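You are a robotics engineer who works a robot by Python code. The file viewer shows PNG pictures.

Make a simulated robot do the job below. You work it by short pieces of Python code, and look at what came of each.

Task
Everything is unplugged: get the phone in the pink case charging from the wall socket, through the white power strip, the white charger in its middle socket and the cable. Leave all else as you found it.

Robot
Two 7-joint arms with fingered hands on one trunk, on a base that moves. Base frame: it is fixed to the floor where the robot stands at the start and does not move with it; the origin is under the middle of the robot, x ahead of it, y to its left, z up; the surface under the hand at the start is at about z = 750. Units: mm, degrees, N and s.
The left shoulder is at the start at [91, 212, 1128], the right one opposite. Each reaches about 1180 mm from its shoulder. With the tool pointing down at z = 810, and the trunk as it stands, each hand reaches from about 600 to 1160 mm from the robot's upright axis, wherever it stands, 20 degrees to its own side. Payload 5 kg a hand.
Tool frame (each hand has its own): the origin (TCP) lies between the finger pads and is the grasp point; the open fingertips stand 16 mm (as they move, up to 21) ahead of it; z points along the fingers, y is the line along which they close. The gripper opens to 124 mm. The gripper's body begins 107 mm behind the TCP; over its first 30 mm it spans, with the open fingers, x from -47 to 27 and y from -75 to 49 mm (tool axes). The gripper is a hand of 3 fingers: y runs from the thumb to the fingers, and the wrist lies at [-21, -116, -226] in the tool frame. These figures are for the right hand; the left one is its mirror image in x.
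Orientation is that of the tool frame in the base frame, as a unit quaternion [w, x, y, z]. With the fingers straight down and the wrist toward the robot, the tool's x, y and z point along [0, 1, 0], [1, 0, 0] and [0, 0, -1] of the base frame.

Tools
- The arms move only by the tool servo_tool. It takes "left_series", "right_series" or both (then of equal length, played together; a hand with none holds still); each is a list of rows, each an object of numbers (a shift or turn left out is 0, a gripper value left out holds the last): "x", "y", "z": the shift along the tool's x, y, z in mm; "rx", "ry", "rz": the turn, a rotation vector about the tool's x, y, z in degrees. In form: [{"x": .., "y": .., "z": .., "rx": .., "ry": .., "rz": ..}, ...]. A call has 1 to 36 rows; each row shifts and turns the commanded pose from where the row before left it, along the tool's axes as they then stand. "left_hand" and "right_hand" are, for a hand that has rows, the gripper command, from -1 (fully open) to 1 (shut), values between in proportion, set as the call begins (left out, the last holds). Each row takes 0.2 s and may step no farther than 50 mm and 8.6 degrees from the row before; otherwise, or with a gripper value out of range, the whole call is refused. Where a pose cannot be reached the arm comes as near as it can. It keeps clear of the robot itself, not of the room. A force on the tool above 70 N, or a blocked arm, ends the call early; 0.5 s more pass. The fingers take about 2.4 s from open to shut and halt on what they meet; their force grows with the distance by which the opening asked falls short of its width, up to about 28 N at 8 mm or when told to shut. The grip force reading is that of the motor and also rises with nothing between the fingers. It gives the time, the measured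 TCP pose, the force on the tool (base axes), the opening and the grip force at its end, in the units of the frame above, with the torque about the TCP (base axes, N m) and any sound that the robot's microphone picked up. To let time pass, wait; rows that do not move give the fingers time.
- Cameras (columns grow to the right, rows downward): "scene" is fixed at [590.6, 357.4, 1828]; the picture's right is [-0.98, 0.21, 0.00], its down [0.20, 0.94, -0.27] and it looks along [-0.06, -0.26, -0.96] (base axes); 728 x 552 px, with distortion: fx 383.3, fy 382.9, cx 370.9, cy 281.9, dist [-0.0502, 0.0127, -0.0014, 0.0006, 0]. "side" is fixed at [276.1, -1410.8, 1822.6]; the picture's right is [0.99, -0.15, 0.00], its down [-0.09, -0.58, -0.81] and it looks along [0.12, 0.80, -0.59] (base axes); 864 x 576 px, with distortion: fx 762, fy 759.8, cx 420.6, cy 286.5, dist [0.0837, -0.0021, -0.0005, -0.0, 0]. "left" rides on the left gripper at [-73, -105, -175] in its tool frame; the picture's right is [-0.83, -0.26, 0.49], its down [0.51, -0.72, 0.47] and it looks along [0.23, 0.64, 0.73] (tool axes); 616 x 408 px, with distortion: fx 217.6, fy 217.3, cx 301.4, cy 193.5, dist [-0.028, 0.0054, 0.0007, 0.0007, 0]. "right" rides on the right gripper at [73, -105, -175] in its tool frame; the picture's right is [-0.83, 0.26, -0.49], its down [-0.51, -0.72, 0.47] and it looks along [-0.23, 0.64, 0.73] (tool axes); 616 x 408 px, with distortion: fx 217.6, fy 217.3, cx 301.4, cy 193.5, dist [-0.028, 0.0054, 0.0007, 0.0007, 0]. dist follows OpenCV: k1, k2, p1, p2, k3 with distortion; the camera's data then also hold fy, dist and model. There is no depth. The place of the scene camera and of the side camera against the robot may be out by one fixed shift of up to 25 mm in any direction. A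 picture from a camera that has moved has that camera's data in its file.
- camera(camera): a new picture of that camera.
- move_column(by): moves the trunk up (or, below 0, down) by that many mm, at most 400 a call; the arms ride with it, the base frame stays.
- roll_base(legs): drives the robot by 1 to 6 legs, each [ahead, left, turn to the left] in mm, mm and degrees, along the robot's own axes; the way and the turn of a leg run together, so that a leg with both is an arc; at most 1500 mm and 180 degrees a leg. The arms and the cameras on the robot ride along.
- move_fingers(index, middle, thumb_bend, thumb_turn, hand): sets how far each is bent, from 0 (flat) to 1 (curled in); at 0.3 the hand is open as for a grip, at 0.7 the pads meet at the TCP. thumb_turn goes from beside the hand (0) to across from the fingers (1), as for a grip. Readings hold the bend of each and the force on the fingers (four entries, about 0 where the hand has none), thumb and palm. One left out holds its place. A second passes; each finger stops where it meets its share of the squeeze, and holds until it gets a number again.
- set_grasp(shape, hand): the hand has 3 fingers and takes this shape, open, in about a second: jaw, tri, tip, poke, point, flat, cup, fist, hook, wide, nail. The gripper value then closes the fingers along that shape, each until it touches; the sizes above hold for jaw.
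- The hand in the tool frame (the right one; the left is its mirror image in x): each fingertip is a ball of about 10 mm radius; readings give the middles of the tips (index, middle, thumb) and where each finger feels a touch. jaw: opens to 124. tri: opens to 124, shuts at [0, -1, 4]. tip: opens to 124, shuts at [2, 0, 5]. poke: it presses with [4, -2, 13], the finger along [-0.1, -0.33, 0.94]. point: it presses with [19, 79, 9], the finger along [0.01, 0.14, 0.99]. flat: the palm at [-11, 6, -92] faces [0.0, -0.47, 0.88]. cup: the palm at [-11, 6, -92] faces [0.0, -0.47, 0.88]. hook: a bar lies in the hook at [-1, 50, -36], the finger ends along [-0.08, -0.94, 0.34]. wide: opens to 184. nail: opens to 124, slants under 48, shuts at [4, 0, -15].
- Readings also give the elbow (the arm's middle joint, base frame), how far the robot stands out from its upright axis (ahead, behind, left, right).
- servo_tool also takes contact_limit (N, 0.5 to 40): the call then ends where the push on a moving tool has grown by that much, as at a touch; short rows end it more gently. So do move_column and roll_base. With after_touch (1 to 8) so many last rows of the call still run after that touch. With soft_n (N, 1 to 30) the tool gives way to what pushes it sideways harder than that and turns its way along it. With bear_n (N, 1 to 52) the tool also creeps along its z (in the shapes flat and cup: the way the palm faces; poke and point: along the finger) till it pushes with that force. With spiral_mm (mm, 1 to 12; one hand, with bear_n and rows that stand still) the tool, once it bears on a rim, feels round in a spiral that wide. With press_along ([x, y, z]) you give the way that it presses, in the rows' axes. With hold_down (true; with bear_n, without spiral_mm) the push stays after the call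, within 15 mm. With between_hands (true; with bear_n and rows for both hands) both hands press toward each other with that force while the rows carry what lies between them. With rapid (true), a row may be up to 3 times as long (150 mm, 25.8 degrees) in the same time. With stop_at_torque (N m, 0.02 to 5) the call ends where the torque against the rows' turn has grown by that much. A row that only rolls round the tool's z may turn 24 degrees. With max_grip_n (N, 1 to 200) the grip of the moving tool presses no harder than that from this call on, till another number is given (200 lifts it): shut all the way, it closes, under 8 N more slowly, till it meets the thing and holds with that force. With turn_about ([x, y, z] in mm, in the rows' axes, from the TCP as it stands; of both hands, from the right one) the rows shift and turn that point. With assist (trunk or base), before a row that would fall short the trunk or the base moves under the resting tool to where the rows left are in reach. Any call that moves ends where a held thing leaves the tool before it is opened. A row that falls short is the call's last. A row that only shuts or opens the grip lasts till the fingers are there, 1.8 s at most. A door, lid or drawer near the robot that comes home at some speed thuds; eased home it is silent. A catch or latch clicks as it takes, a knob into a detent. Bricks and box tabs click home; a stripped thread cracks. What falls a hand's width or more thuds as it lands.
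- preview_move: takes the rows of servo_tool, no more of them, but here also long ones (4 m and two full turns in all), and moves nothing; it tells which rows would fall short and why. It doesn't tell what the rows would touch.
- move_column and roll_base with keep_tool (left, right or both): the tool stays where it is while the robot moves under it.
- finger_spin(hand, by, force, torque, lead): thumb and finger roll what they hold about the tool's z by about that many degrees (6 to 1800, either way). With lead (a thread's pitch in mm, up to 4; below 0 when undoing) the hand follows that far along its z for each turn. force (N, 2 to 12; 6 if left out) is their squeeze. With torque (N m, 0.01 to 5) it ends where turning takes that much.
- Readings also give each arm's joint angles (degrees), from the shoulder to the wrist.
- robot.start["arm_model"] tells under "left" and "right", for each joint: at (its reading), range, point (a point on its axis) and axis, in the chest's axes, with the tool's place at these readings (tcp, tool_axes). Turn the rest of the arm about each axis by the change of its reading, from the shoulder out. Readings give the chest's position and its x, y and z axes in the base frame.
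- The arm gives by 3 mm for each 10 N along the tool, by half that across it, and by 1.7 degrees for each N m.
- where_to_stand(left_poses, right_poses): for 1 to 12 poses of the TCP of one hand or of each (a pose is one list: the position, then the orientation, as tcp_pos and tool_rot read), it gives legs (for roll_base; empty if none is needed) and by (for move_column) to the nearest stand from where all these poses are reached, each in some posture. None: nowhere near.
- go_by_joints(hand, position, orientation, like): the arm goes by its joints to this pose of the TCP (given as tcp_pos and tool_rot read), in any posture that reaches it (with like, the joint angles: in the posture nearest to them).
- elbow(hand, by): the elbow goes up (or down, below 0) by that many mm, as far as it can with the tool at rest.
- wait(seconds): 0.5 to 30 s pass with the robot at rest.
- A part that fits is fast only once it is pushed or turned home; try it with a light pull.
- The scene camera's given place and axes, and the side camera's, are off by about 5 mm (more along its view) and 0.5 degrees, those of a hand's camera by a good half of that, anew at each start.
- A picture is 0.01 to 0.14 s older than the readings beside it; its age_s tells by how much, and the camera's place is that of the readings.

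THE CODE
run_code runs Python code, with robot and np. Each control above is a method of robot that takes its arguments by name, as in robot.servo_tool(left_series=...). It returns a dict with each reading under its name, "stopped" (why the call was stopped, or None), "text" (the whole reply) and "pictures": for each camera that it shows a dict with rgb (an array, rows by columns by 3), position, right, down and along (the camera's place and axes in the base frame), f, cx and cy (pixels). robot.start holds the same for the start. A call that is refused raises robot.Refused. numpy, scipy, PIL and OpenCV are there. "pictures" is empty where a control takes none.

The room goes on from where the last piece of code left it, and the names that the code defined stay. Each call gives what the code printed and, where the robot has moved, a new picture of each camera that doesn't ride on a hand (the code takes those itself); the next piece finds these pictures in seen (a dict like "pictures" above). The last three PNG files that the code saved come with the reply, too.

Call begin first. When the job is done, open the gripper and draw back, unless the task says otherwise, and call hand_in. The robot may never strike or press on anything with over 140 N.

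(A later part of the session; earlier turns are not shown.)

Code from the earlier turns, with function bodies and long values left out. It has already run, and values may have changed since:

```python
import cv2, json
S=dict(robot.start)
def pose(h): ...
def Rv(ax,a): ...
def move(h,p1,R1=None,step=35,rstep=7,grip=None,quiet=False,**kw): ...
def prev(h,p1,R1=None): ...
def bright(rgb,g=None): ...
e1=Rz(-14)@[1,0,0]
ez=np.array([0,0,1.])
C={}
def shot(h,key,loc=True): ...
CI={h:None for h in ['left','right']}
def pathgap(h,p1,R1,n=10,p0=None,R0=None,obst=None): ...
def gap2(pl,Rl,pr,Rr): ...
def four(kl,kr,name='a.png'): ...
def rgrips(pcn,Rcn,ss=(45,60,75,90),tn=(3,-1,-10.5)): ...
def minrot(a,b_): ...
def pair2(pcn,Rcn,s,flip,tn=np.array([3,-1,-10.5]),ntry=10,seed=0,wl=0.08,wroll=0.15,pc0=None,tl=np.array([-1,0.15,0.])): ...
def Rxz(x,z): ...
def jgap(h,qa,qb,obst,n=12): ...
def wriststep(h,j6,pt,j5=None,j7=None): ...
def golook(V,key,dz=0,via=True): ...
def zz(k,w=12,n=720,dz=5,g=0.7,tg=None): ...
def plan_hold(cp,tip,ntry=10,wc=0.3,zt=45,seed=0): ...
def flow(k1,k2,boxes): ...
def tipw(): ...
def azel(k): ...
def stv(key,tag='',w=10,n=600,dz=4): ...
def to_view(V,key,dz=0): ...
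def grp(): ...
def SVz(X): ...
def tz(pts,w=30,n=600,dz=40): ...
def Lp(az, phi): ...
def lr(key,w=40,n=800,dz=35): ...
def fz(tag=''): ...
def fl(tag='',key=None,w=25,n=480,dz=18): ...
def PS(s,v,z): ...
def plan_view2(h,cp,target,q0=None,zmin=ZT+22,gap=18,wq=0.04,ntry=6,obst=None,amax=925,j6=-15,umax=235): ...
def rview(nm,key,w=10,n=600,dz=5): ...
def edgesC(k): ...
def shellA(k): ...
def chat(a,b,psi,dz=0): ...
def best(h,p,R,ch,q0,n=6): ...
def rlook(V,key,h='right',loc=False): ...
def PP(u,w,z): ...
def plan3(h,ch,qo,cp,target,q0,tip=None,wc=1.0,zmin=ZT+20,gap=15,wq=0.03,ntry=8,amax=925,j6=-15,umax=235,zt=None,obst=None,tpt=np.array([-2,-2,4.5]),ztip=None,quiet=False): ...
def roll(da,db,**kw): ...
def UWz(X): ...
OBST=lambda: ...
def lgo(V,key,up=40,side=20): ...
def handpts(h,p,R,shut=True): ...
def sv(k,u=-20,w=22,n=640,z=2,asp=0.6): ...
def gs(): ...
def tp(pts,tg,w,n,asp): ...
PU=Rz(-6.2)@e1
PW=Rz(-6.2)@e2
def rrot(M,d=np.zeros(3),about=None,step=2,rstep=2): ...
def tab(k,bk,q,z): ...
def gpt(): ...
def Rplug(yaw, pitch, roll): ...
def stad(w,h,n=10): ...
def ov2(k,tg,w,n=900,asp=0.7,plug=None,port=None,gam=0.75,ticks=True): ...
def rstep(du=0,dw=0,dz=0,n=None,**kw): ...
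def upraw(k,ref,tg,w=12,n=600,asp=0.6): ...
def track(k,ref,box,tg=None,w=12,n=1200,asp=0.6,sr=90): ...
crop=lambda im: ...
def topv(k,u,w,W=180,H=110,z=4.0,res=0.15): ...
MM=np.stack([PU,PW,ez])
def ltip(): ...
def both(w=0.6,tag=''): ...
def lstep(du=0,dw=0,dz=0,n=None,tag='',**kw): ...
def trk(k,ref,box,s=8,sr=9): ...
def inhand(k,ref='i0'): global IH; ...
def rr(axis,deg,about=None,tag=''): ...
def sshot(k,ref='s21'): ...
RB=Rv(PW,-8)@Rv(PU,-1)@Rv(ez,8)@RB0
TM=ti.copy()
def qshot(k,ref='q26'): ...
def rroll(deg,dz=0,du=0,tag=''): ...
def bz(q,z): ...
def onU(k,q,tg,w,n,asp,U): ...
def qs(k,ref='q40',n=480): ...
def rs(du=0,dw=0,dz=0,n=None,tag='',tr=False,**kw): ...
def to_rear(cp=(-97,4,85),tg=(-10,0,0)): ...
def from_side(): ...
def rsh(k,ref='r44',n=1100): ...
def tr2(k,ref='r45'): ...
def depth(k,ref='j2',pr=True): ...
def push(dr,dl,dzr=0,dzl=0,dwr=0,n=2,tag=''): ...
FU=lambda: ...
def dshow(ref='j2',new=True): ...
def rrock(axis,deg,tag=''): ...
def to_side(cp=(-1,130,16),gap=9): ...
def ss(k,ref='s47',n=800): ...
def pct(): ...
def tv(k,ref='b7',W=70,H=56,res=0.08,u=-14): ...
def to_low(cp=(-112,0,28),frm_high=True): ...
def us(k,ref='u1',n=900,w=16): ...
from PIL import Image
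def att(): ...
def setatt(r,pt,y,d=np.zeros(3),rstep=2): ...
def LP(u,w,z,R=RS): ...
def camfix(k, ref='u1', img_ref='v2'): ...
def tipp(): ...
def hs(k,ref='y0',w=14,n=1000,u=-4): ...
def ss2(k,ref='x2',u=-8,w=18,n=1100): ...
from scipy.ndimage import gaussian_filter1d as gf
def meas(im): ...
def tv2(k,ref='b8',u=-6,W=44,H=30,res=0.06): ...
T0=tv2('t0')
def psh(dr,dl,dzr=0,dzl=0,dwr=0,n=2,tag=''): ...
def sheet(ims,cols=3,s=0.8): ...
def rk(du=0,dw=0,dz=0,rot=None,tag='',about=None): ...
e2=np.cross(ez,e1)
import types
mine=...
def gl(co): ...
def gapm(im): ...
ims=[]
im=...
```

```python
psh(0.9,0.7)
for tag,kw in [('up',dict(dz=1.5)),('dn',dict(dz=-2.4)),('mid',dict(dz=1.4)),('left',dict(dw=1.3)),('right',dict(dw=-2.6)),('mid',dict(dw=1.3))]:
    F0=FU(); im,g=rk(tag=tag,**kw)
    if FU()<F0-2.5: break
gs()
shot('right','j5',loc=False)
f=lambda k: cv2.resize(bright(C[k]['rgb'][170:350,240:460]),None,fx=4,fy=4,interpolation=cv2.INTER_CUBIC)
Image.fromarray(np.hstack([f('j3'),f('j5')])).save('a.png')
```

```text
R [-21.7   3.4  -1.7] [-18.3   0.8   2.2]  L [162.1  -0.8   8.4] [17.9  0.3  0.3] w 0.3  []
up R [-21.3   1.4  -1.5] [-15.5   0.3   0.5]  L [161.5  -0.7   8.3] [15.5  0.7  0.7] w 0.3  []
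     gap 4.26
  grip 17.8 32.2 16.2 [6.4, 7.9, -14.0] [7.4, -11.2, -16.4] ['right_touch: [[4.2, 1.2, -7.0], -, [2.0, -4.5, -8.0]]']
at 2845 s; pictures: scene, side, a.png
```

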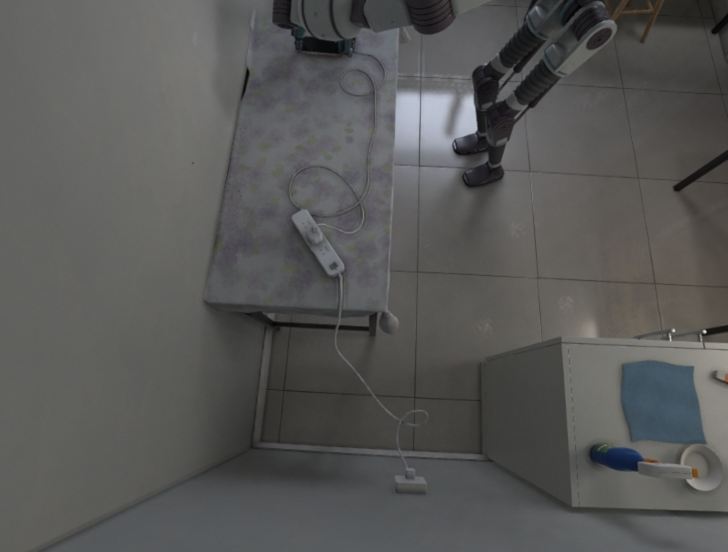

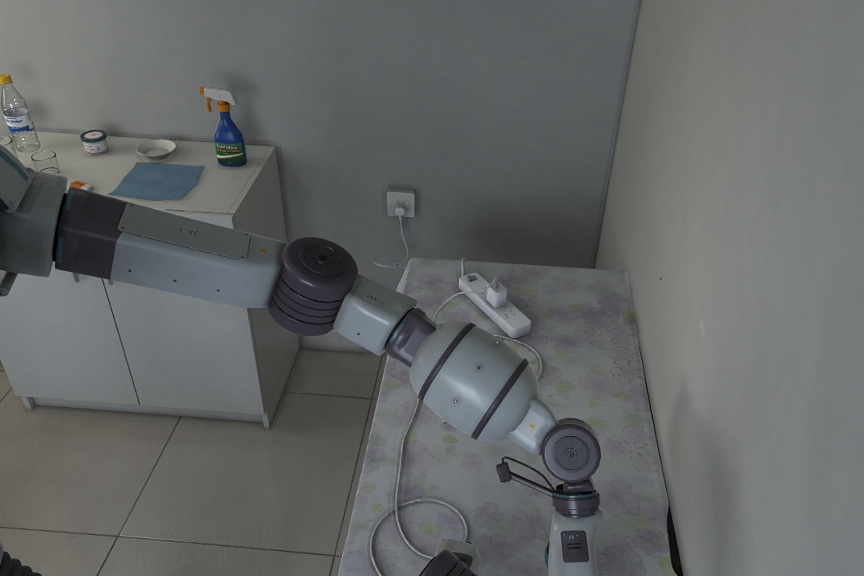

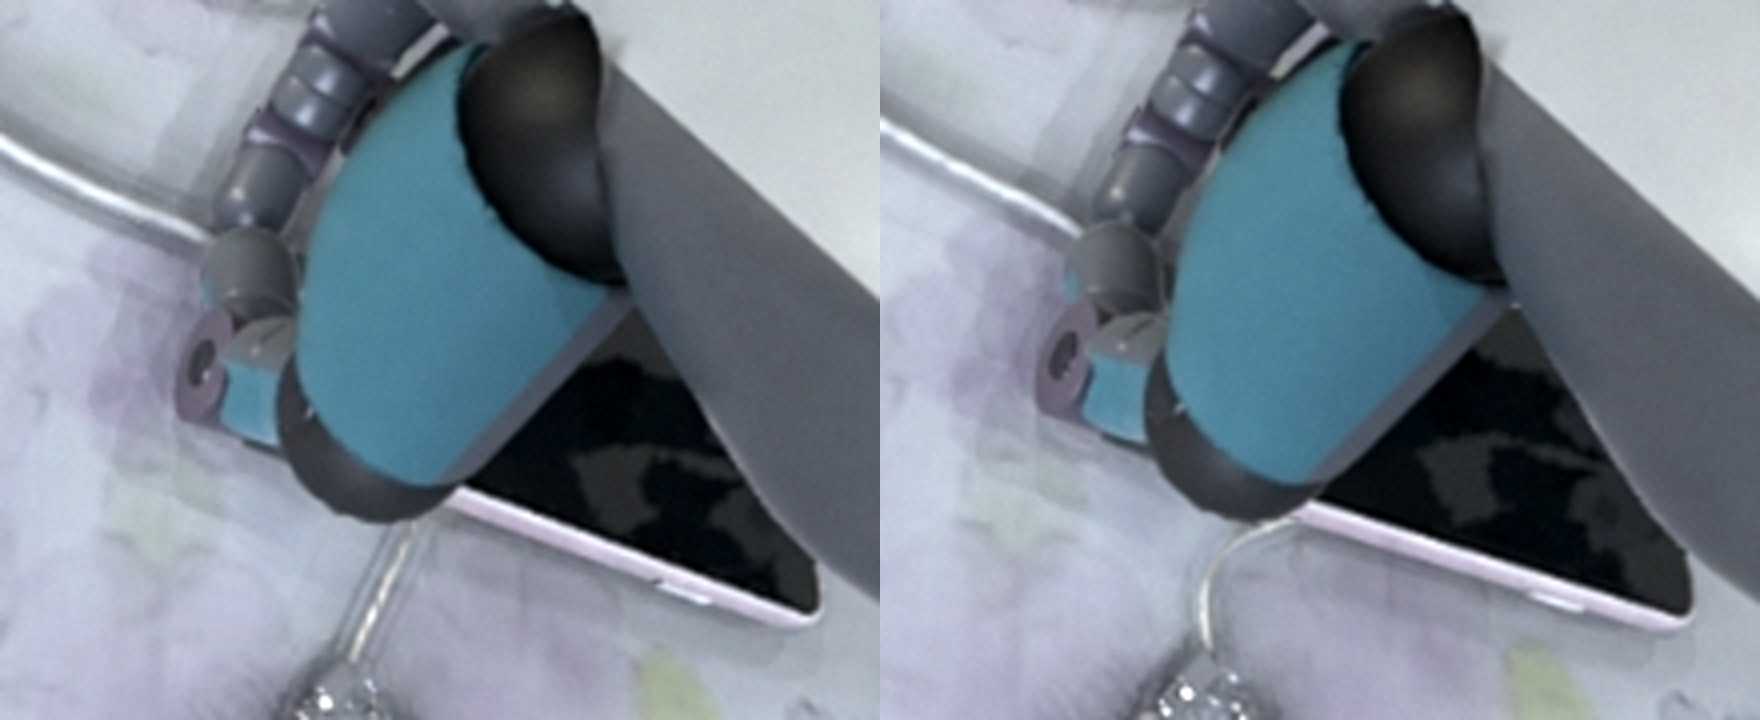

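```python
for i in range(9):
    F=FU()
    if F<1.6: break
    s=min(3.2,max(1.0,(F-1)*0.8)); psh(-0.6*s,-0.4*s,n=2)
gs(); att()
Image.fromarray(tv2('t5',W=60,H=44)).save('a.png')
```

```text
R [-21.6   1.7  -1.2] [-12.1  -0.6   0.1]  L [161.5  -0.8   8.4] [11.8  0.1  0.6] w 0.3  []
 R [-23.    2.8  -0. ] [-7.5  0.2 -0.8]  L [161.1  -2.4   7.6] [8.  0.5 1.2] w 0.3  []
 R [-22.5   0.9   0.7] [-5.1 -0.1 -1.1]  L [161.3  -2.8   7.3] [4.7 0.1 1.1] w 0.3  []
 R [-23.5   1.5  -0.1] [-3.2  0.2 -1. ]  L [162.   -0.5   7.8] [ 3.1 -0.1  1. ] w 0.3  []
 R [-24.9   1.7  -0.5] [-1.2 -0.6  0.1]  L [162.3  -0.5   7.8] [1.4 0.1 0.8] w 0.3  []
  grip 15.6 22.4 15.8 [6.4, 7.9, -14.0] [5.3, -10.1, -16.7] ['right_touch: [[1.8, 1.3, -6.9], -, [0.1, -4.0, -7.9]]']
   hand roll 0.4 pitch(down) 2.8 yaw -0.3
at 2851 s; pictures: scene, side, a.png
```

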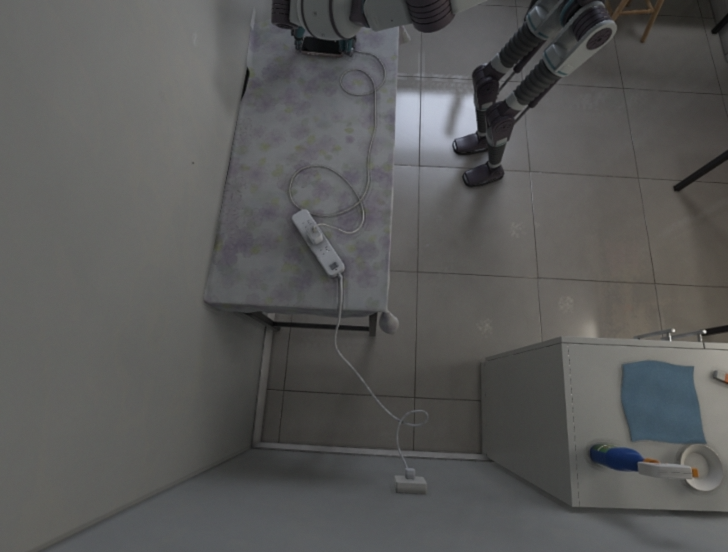

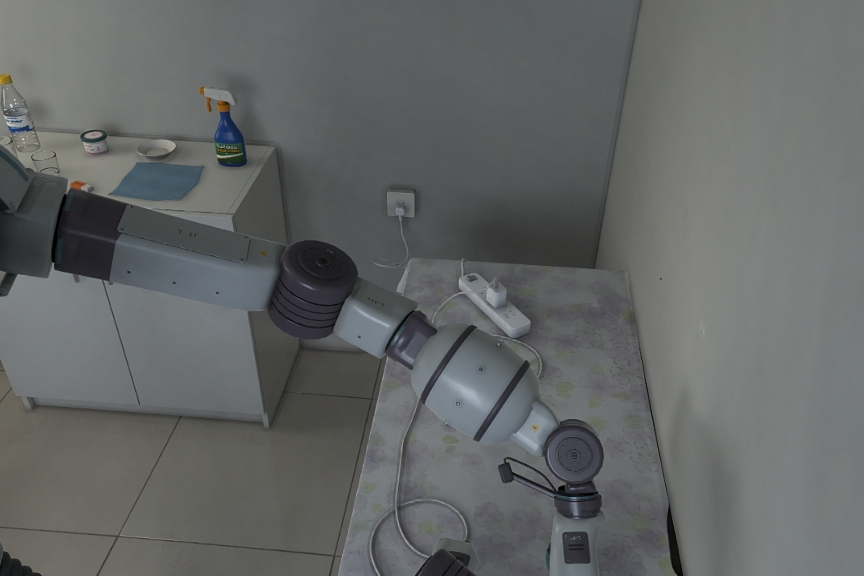

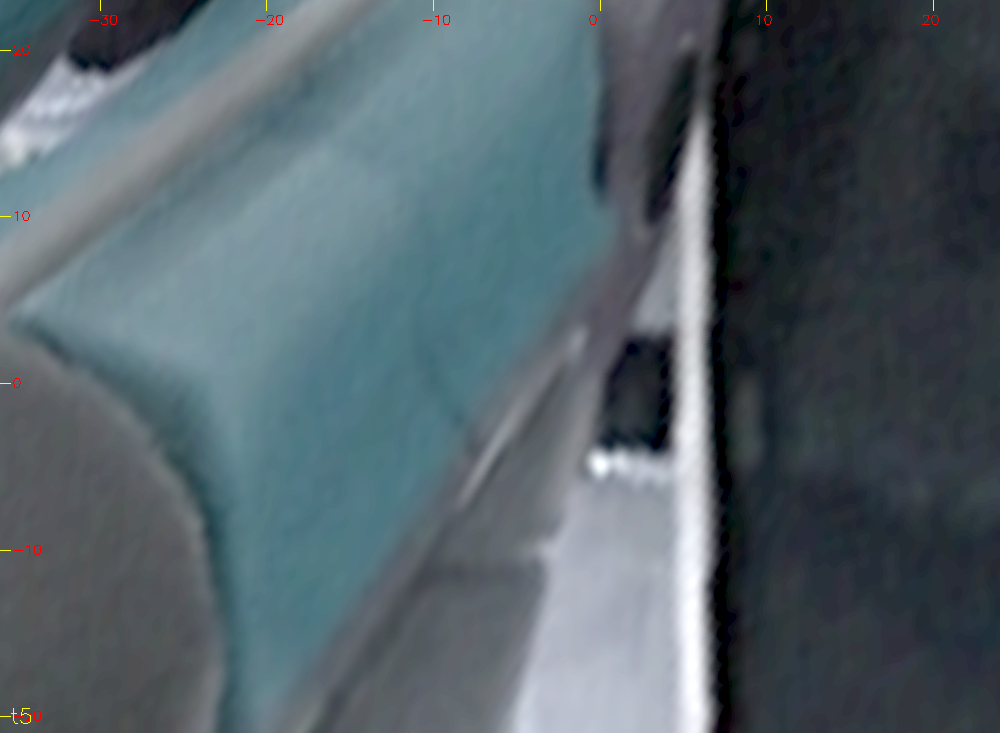

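```python
def unbrace():
    lstep(3,0,2.5); lstep(3,0,8); p,R=pose('left'); move('left',p+40*ez,R,step=15,quiet=True)
unbrace(); V1=to_side()
shot('left','x8',loc=False); print(UWz(C['x8']['position'])); gs()
ss2.__defaults__=('x8',-8,18,1100)
Image.fromarray(ss2('x9')).save('a.png')
```

```text
R [-24.7   1.8  -0.6] [-0.6  0.4 -0.5]  L [165.9  -2.6  10.3] [0.  0.2 0.2] w 0.3  []
 R [-24.7   1.7  -0.6] [-0.5 -0.2 -0.8]  L [167.4  -1.2  17.5] [-0.1 -0.5  0.6] w 0.3  []
   cost 0 cam [ -1. 130.  16.] tcp [154. -15.  54.] z [ 0.67 -0.59 -0.44] y [-0.16 -0.7   0.7 ] q [ 65.   9. -57.  45. -31.  57.  33.] gap 28 uv [462.  79.]
path gap 49 zmin 797 amax 807 rot 58
 R [-24.6   1.7  -0.7] [-0.  -0.2 -0.8]  L [153.2 -26.   54. ] [ 0.1 -0.2 -0.2] w 0.3  []
[ -2.  127.6  16.1]
  grip 16.6 18.9 16.3 [6.4, 7.9, -14.0] [4.1, -9.9, -16.3] ['right_touch: [[2.0, 1.5, -6.4], -, [0.6, -2.7, -8.1]]']
at 2863 s; pictures: scene, side, a.png
```

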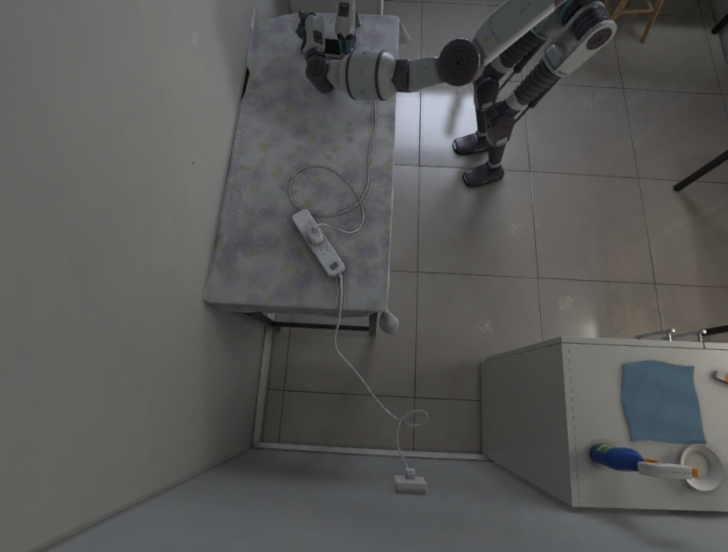

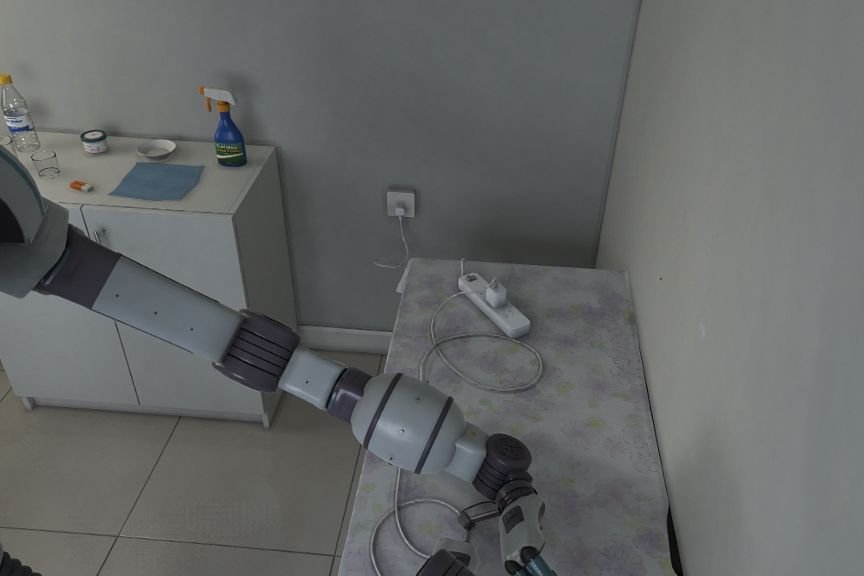

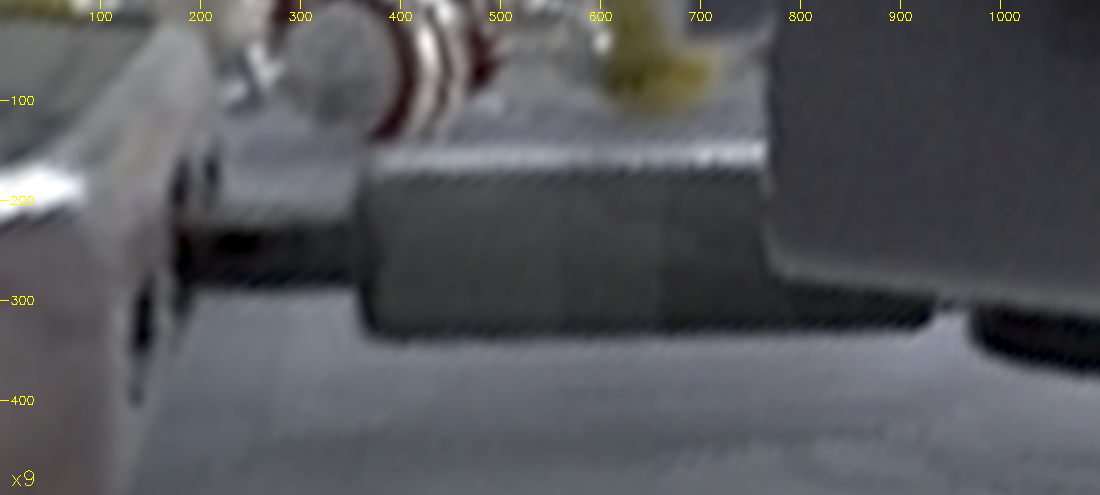

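```python
a=ss2('x9')
rs(-1.6,0,-0.5,n=2); b=ss2('x10'); gs()
Image.fromarray(np.vstack([a,b])).save('a.png')
```

```text
R [-25.7   0.8   0.7] [ 1.   0.2 -0.1]  L [153.2 -26.   54. ] [-0.1 -0.2  0. ] w 0.3  []
  grip 15.8 18.7 15.8 [6.4, 7.9, -14.0] [4.1, -9.9, -16.3] ['right_touch: [[1.6, 0.8, -7.3], -, [0.2, -3.2, -7.9]]']
at 2868 s; pictures: scene, side, a.png
```

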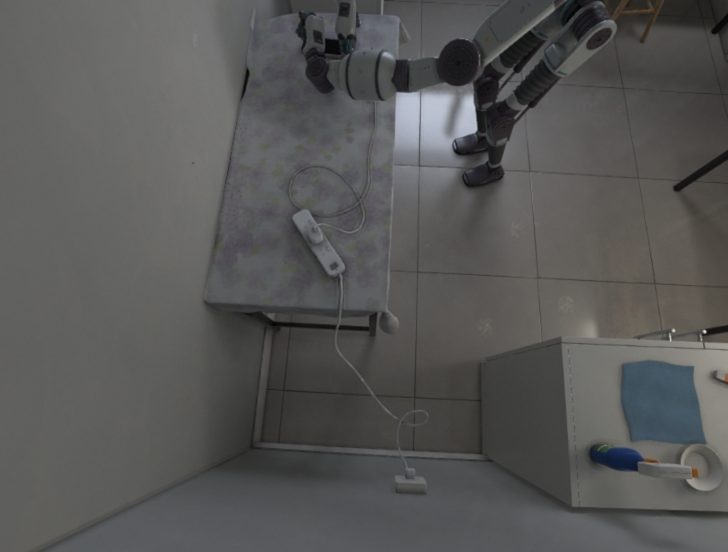

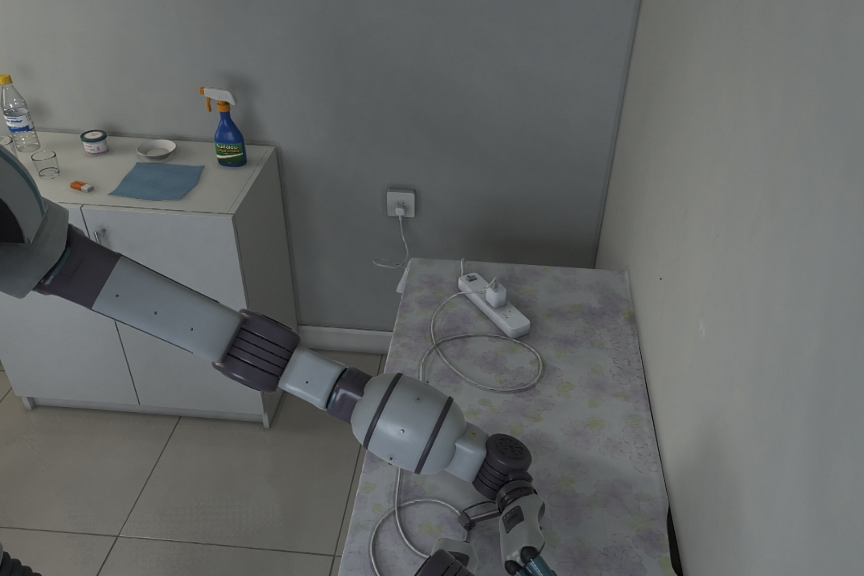

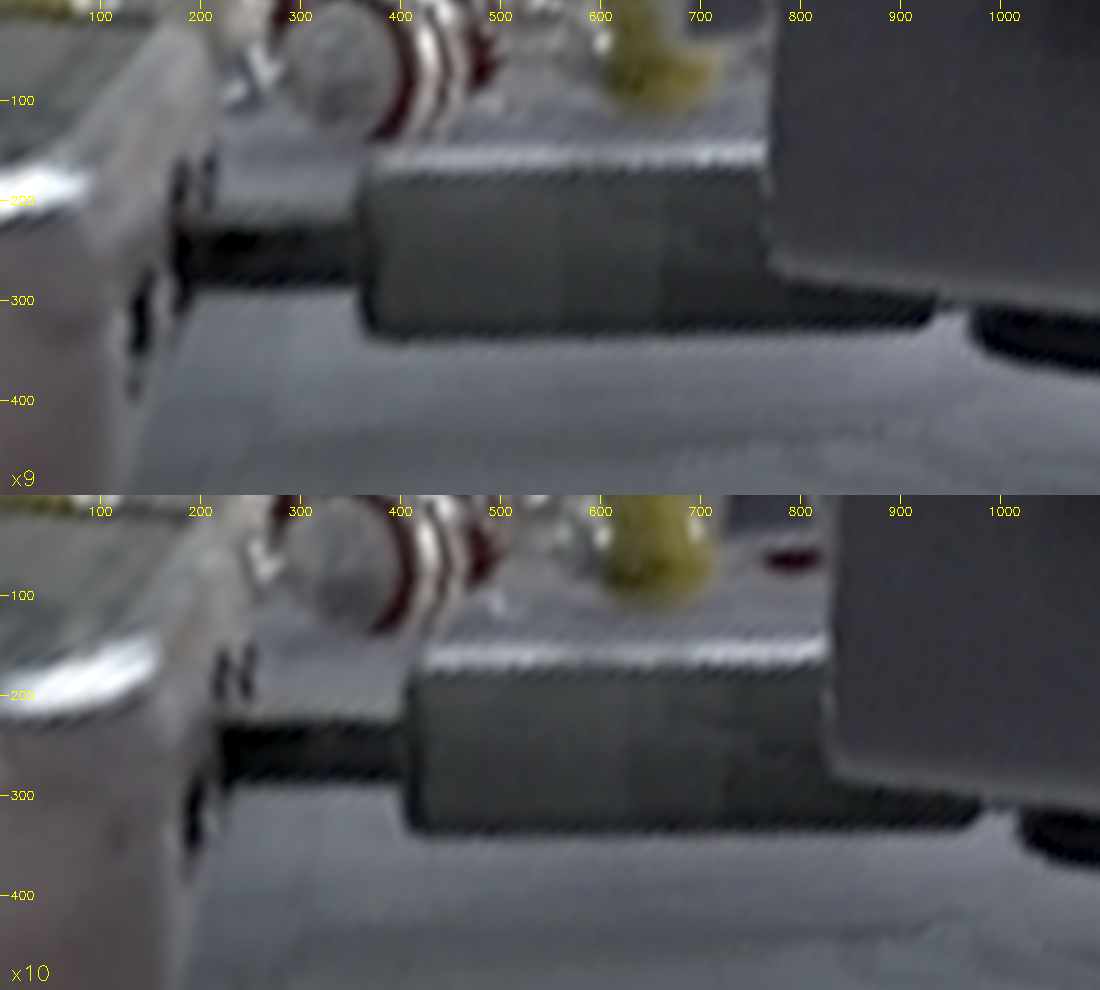

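```python
from_side(); V2=to_rear(cp=(-88,1,88))
shot('left','y3',loc=False); print(UWz(C['y3']['position'])); gs()
Image.fromarray(ov2('y3',PP(-5,0,0),26,n=1100,asp=0.7,gam=0.6)).save('a.png')
Image.fromarray(topv('y3',40,0,W=200,H=110,z=4,res=0.18)).save('b.png')
```

```text
cost 0 cam [-88.   1.  88.] tcp [ 97. 103.  47.] z [ 0.7   0.15 -0.7 ] y [0.7  0.02 0.71] q [ 32.   6. -30.  91. -38. -24.  44.] gap 14 uv [506. 337.]
path gap 24 zmin 797 amax 803 rot 78
 R [-26.    1.2  -0.7] [-0.3 -0.3 -0.2]  L [105.9 100.6  48. ] [ 0.1  0.1 -0.2] w 0.3  []
[-87.9  -0.6  87.6]
  grip 12.0 14.7 11.3 [6.4, 7.9, -14.0] [4.1, -9.9, -16.3] ['right_touch: [[2.0, 1.2, -6.8], -, [1.3, -3.2, -8.9]]']
at 2878 s; pictures: scene, side, a.png, b.png
```

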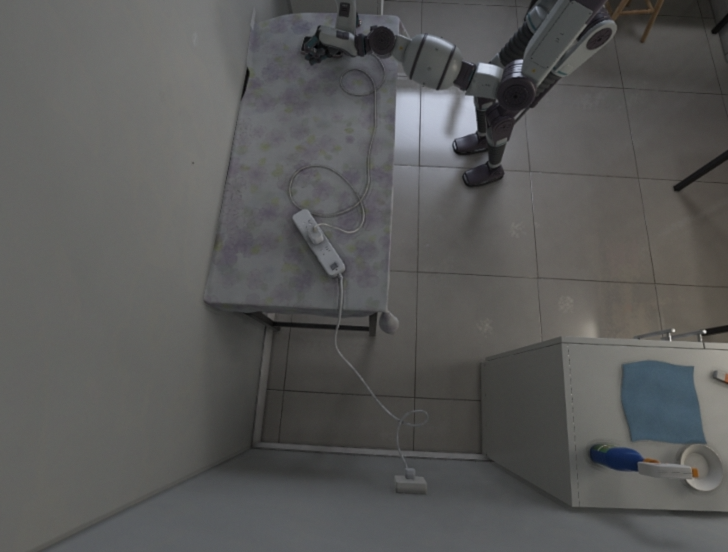

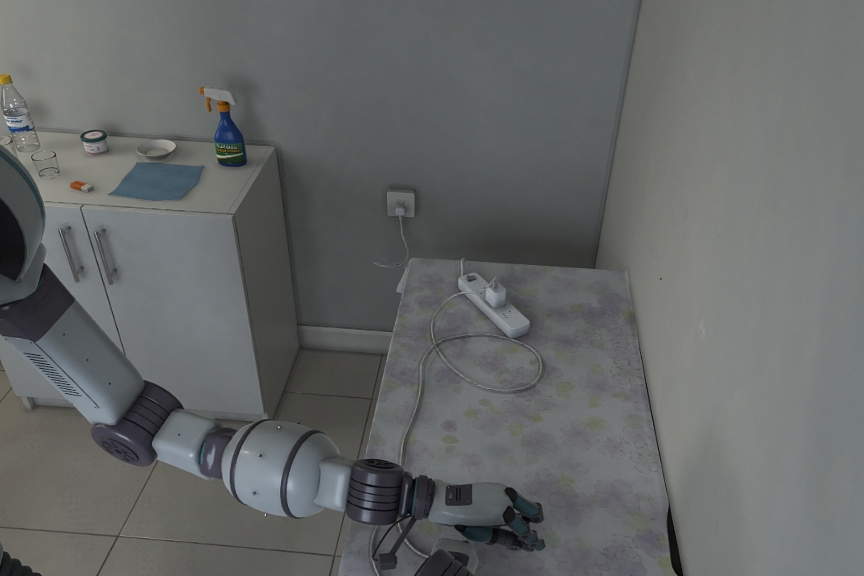

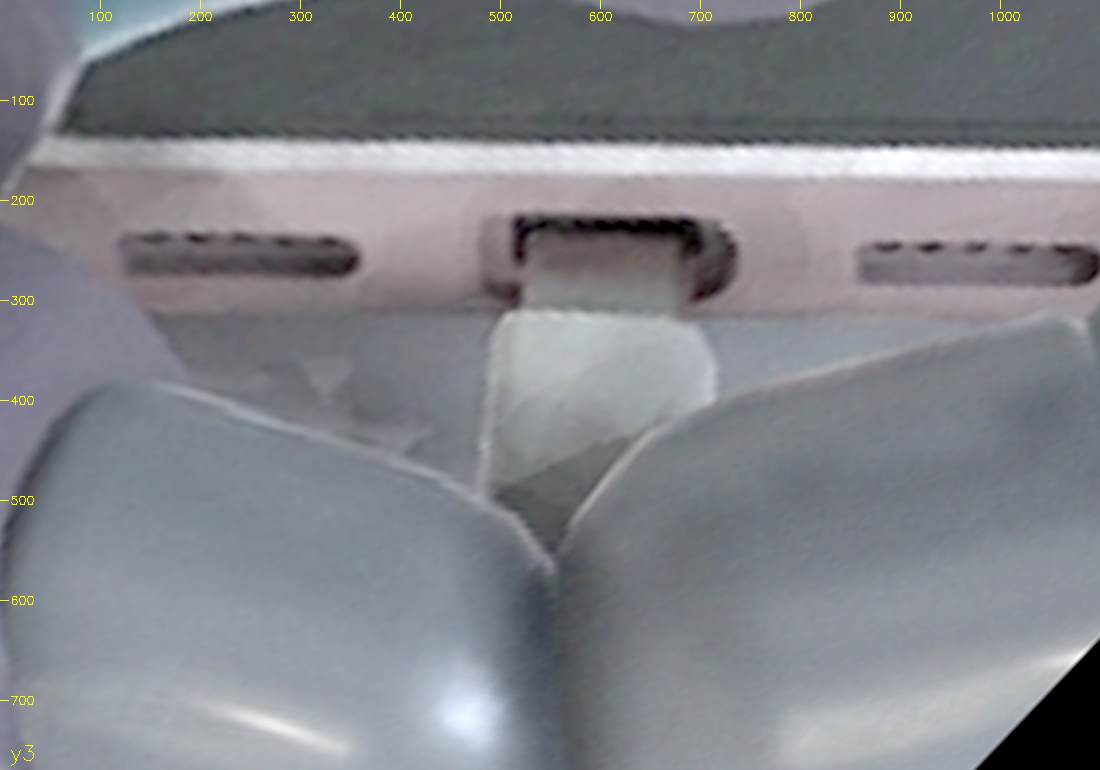

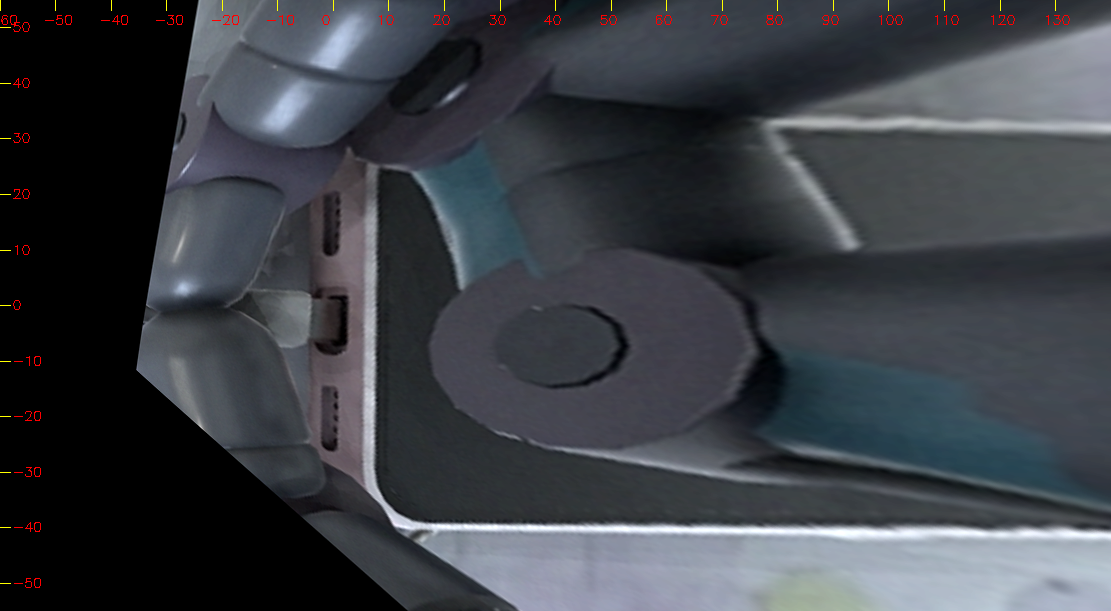

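```python
p,R=pose('right'); TP=R.T@(PP(2.5,-0.5,0)-p)
rrot(Rv(ez,2.5),about=tipp(),step=1,rstep=1); both(); att()
Image.fromarray(hs('y4',ref='y3',w=18,u=-5)).save('b.png')
p,R=pose('left'); move('left',p+35*PW+10*PU+30*ez,R,step=15,quiet=True)
RB2=Rv(PU,6)@Rv(PW,13)@RB
pB=PP(169,-2,9)-RB2@TM; print('cam',UWz(pB+RB2@CI['left']['position']))
pathgap('left',pB+40*ez,RB2); pathgap('left',pB,RB2,p0=pB+40*ez,R0=RB2); res=prev('left',pB+40*ez,RB2)
```

```text
R [-27.9  -0.3   0.3] [-0.3  0.   0.2]  L [106.  100.7  48. ] [ 0.2 -0.1 -0. ] w 0.3  []
   hand roll 0.3 pitch(down) 2.9 yaw 2.1
cam [ 98.9  80.8 202.1]
path gap 23 zmin 789 amax 854 rot 100
path gap 14 zmin 749 amax 854 rot 0
left hand would fall short: row 12 (row 12: the arm is stretched; short by 3.0 mm and 2.0 degrees; the last pose is in reach with the trunk moved by -50.0 mm; with assist the robot looks for a place from which the rows are in reach)
left fingertips at the last pose, as now bent (base frame): [[578.0, -852.0, 805.0], [600.0, -852.0, 868.0], [587.0, -837.0, 809.0]]
at 2885 s; pictures: scene, side, b.png
```

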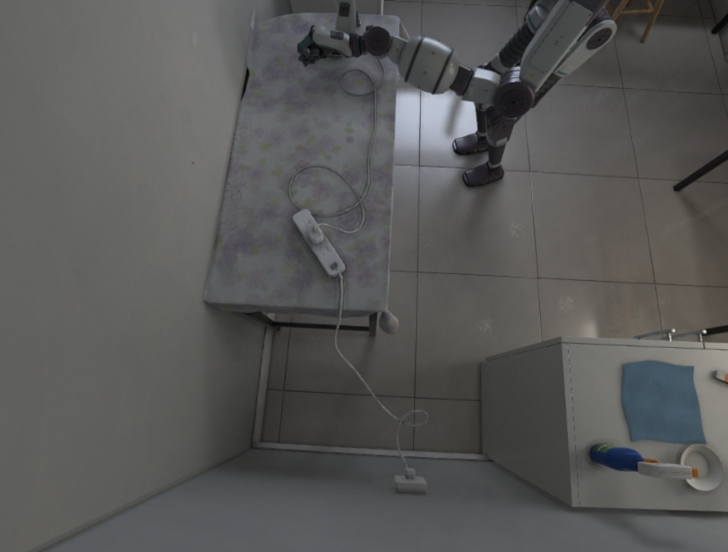

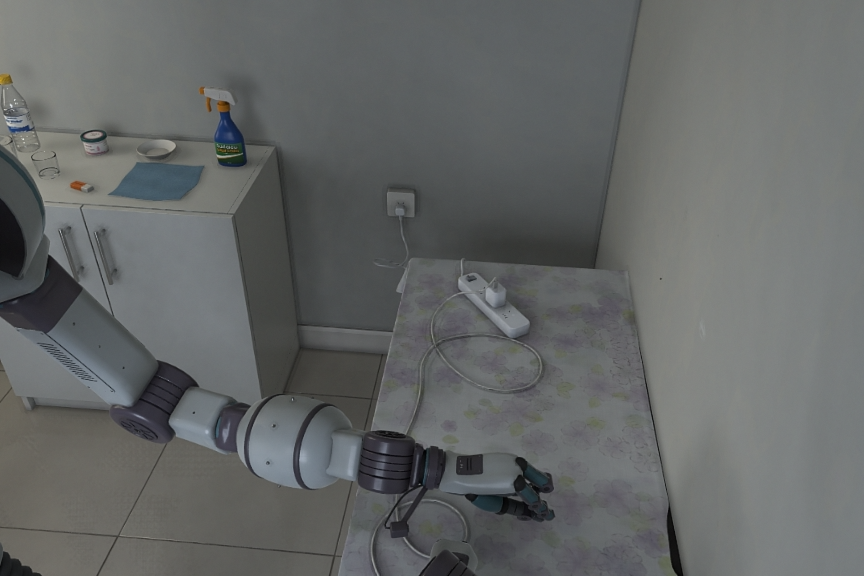

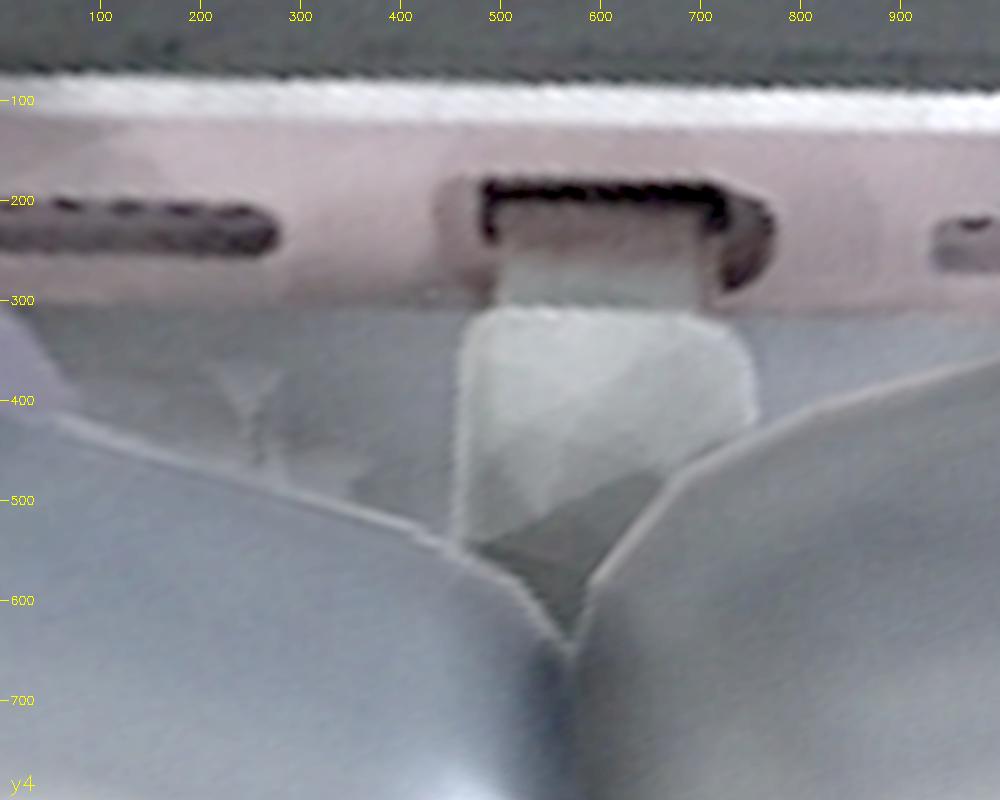

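```python
for pt_,rl_ in [(10,0),(8,0),(6,0),(4,0)]:
    RB2=Rv(PU,rl_)@Rv(PW,pt_)@RB
    pB=PP(168,-5,9)-RB2@TM; res=prev('left',pB+35*ez,RB2)
    if 'every row' in res['text']: break
print(pt_,'cam',UWz(pB+RB2@CI['left']['position']))
assert pathgap('left',pB+35*ez,RB2)>10
move('left',pB+35*ez,RB2,step=25,rstep=6,quiet=True); move('left',pB,RB2,step=10); both()
z=UWz(ltip())[2]; lstep(0,0,6.5-z,n=2)
for i in range(9):
    if (MM@np.array(S['left_mean force']))[0]>1.0: break
    lstep(-1.3,0,0,n=1)
shot('left','b10',loc=False); tv2.__defaults__=('b10',-6,44,30,0.06)
T0=tv2('t6'); Image.fromarray(T0).save('a.png'); gs()
```

```text
every row is in reach
left fingertips at the last pose, as now bent (base frame): [[576.0, -855.0, 800.0], [598.0, -848.0, 862.0], [585.0, -839.0, 802.0]]
10 cam [ 88.4  97.6 188.5]
path gap 23 zmin 783 amax 844 rot 97
left t 2892.0 p [ 581.3 -848.2  803.8] y [-0.21 -0.98  0.01] z [-0.04  0.   -1.  ] F [0.6, -0.4, 0.7] w 0.0 g 9.7 J [94.7, -14.4, -146.6, 9.1, 1.3, 69.7, 84.3] el [234.0, -609.5, 1167.0] stop None
   err [-0.93  0.34 33.54] 0.3
 R [-27.1  -0.    0.3] [-0.2  0.2 -0.4]  L [166.6  -5.1  42.2] [-0.1 -0.1  0.1] w 0.3  []
 R [-27.1  -0.    0.2] [ 0.4  0.1 -0.2]  L [166.7  -5.3  39. ] [ 0.1 -0.1 -0.4] w 0.3  []
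 R [-27.   -0.1   0.3] [ 0.   0.2 -0.2]  L [164.   -5.5  39.3] [-0.1  0.1 -0.2] w 0.3  []
 R [-27.1  -0.    0.3] [ 0.  -0.3 -0.4]  L [162.5  -4.9  39.1] [-0. -0. -0.] w 0.3  []
 R [-27.   -0.1   0.3] [-0.2  0.1 -0.2]  L [162.5  -6.   38.4] [-0.  -0.1  0.1] w 0.3  []
 R [-27.   -0.1   0.2] [-0.   0.2 -0. ]  L [159.5  -6.6  39.8] [ 0.4 -0.1  0.2] w 0.3  []
 R [-27.   -0.1   0.3] [-0.2 -0.  -0.4]  L [159.6  -6.2  39.9] [-0.3 -0.1 -0.4] w 0.3  []
 R [-27.1  -0.    0.3] [-0.3  0.   0.2]  L [158.2  -4.7  39.1] [-0.2  0.1 -0.5] w 0.3  []
 R [-27.1  -0.1   0.3] [-0.4  0.2  0. ]  L [157.1  -6.6  39.3] [-0.2  0.1  0. ] w 0.3  []
 R [-27.1  -0.2   0.3] [-0.3  0.1 -0.2]  L [155.6  -4.5  38.9] [0.  0.  0.2] w 0.3  []
 R [-27.1  -0.1   0.3] [-0.4  0.3  0.3]  L [153.   -5.2  40.2] [ 0.1 -0.2 -0.4] w 0.3  []
  grip 10.2 8.5 7.1 [6.6, 8.1, -13.1] [2.8, -10.0, -15.5] ['right_touch: [[2.1, 1.3, -7.3], -, [2.4, -2.7, -8.8]]']
at 2909 s; pictures: scene, side, a.png
```

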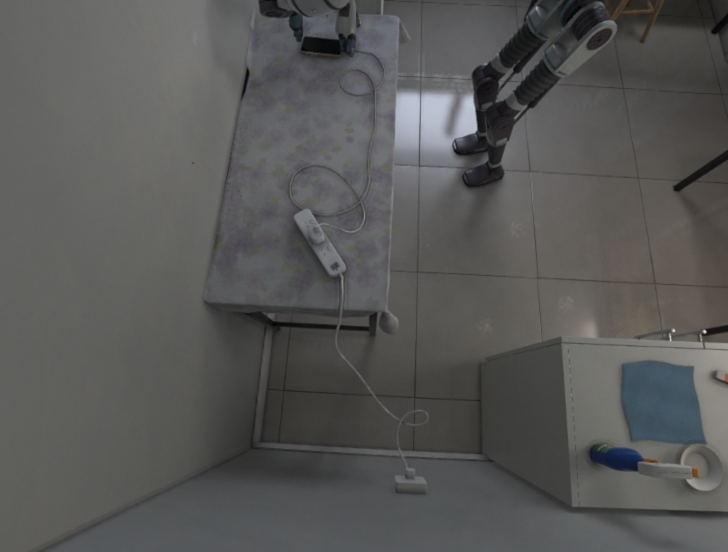

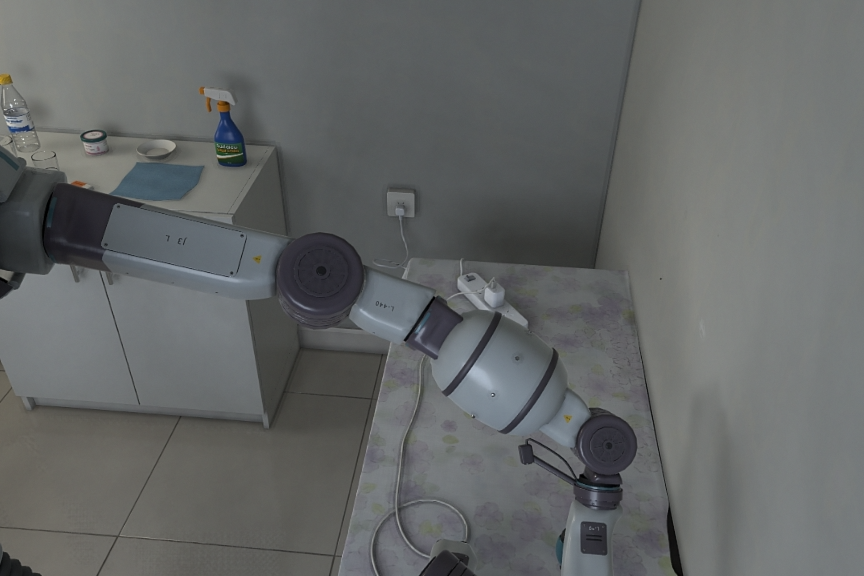

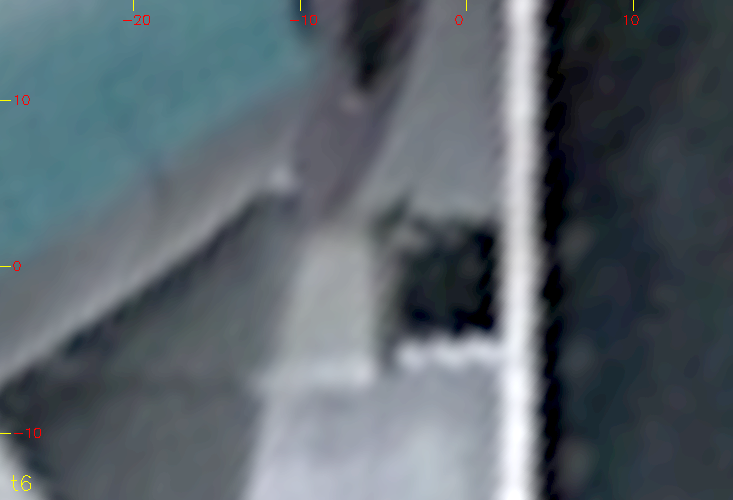

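```python
p,R=pose('left'); move('left',p+15*ez-25*PU+25*PW,RB,step=10,rstep=3); print(S['left_joint angles'])
```

```text
left t 2912.5 p [ 553.1 -811.1  814.4] y [-0.21 -0.98  0.04] z [ 0.12 -0.07 -0.99] F [-0.5, 0.9, -0.2] w 0.0 g 10.1 J [104.5, 8.2, -121.9, 56.2, -28.6, 40.3, 89.8] el [272.3, -437.5, 1246.4] stop None
   err [-0.17  0.41 -2.1 ] 0.51
[104.5, 8.2, -121.9, 56.2, -28.6, 40.3, 89.8]
at 2913 s; pictures: scene, side
```

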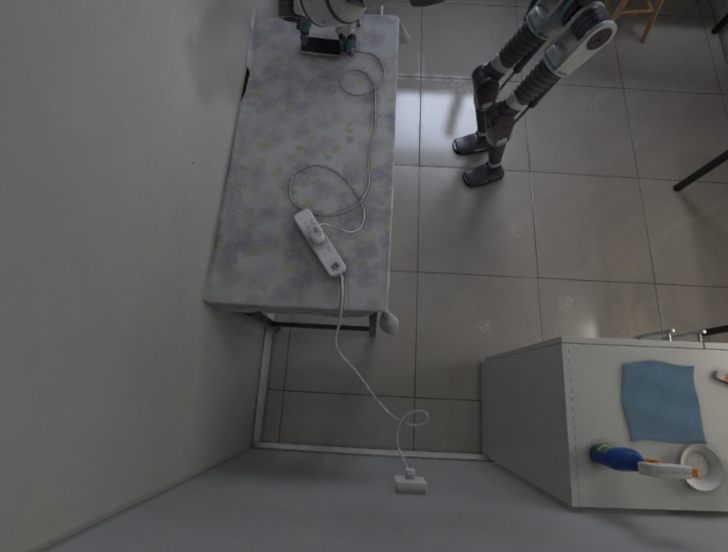

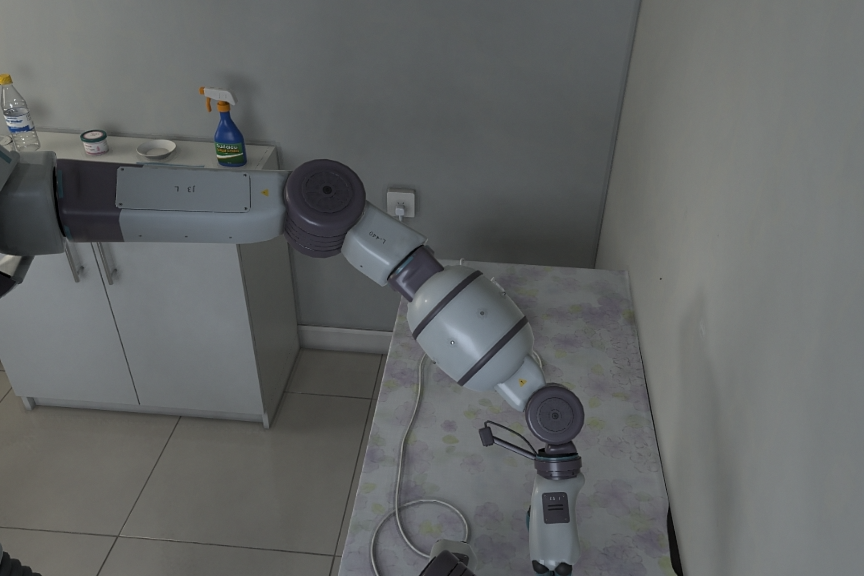

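```python
V1=to_side(); print(S['left_joint angles'])
shot('left','x11',loc=False); print(UWz(C['x11']['position'])); gs()
ss2.__defaults__=('x11',-8,18,1100)
Image.fromarray(ss2('x12')).save('a.png')
```

```text
cost 0 cam [ -1. 130.  16.] tcp [154. -15.  55.] z [ 0.67 -0.6  -0.44] y [-0.15 -0.69  0.71] q [ 65.   9. -57.  45. -30.  57.  34.] gap 31 uv [466.  81.]
path gap 36 zmin 792 amax 800 rot 57
 R [-26.8  -0.8  -0.4] [ 0.3 -0.2  0.2]  L [152.1 -21.8  55. ] [0.  0.  0.1] w 0.3  []
[70.4, 12.2, -72.6, 45.8, -12.5, 54.8, 27.4]
[ -2.9 130.1  19.2]
  grip 8.0 7.1 6.7 [6.6, 8.1, -13.1] [2.8, -10.0, -15.5] ['right_touch: [[2.3, 1.0, -6.6], -, [1.6, -3.7, -8.4]]']
at 2920 s; pictures: scene, side, a.png
```

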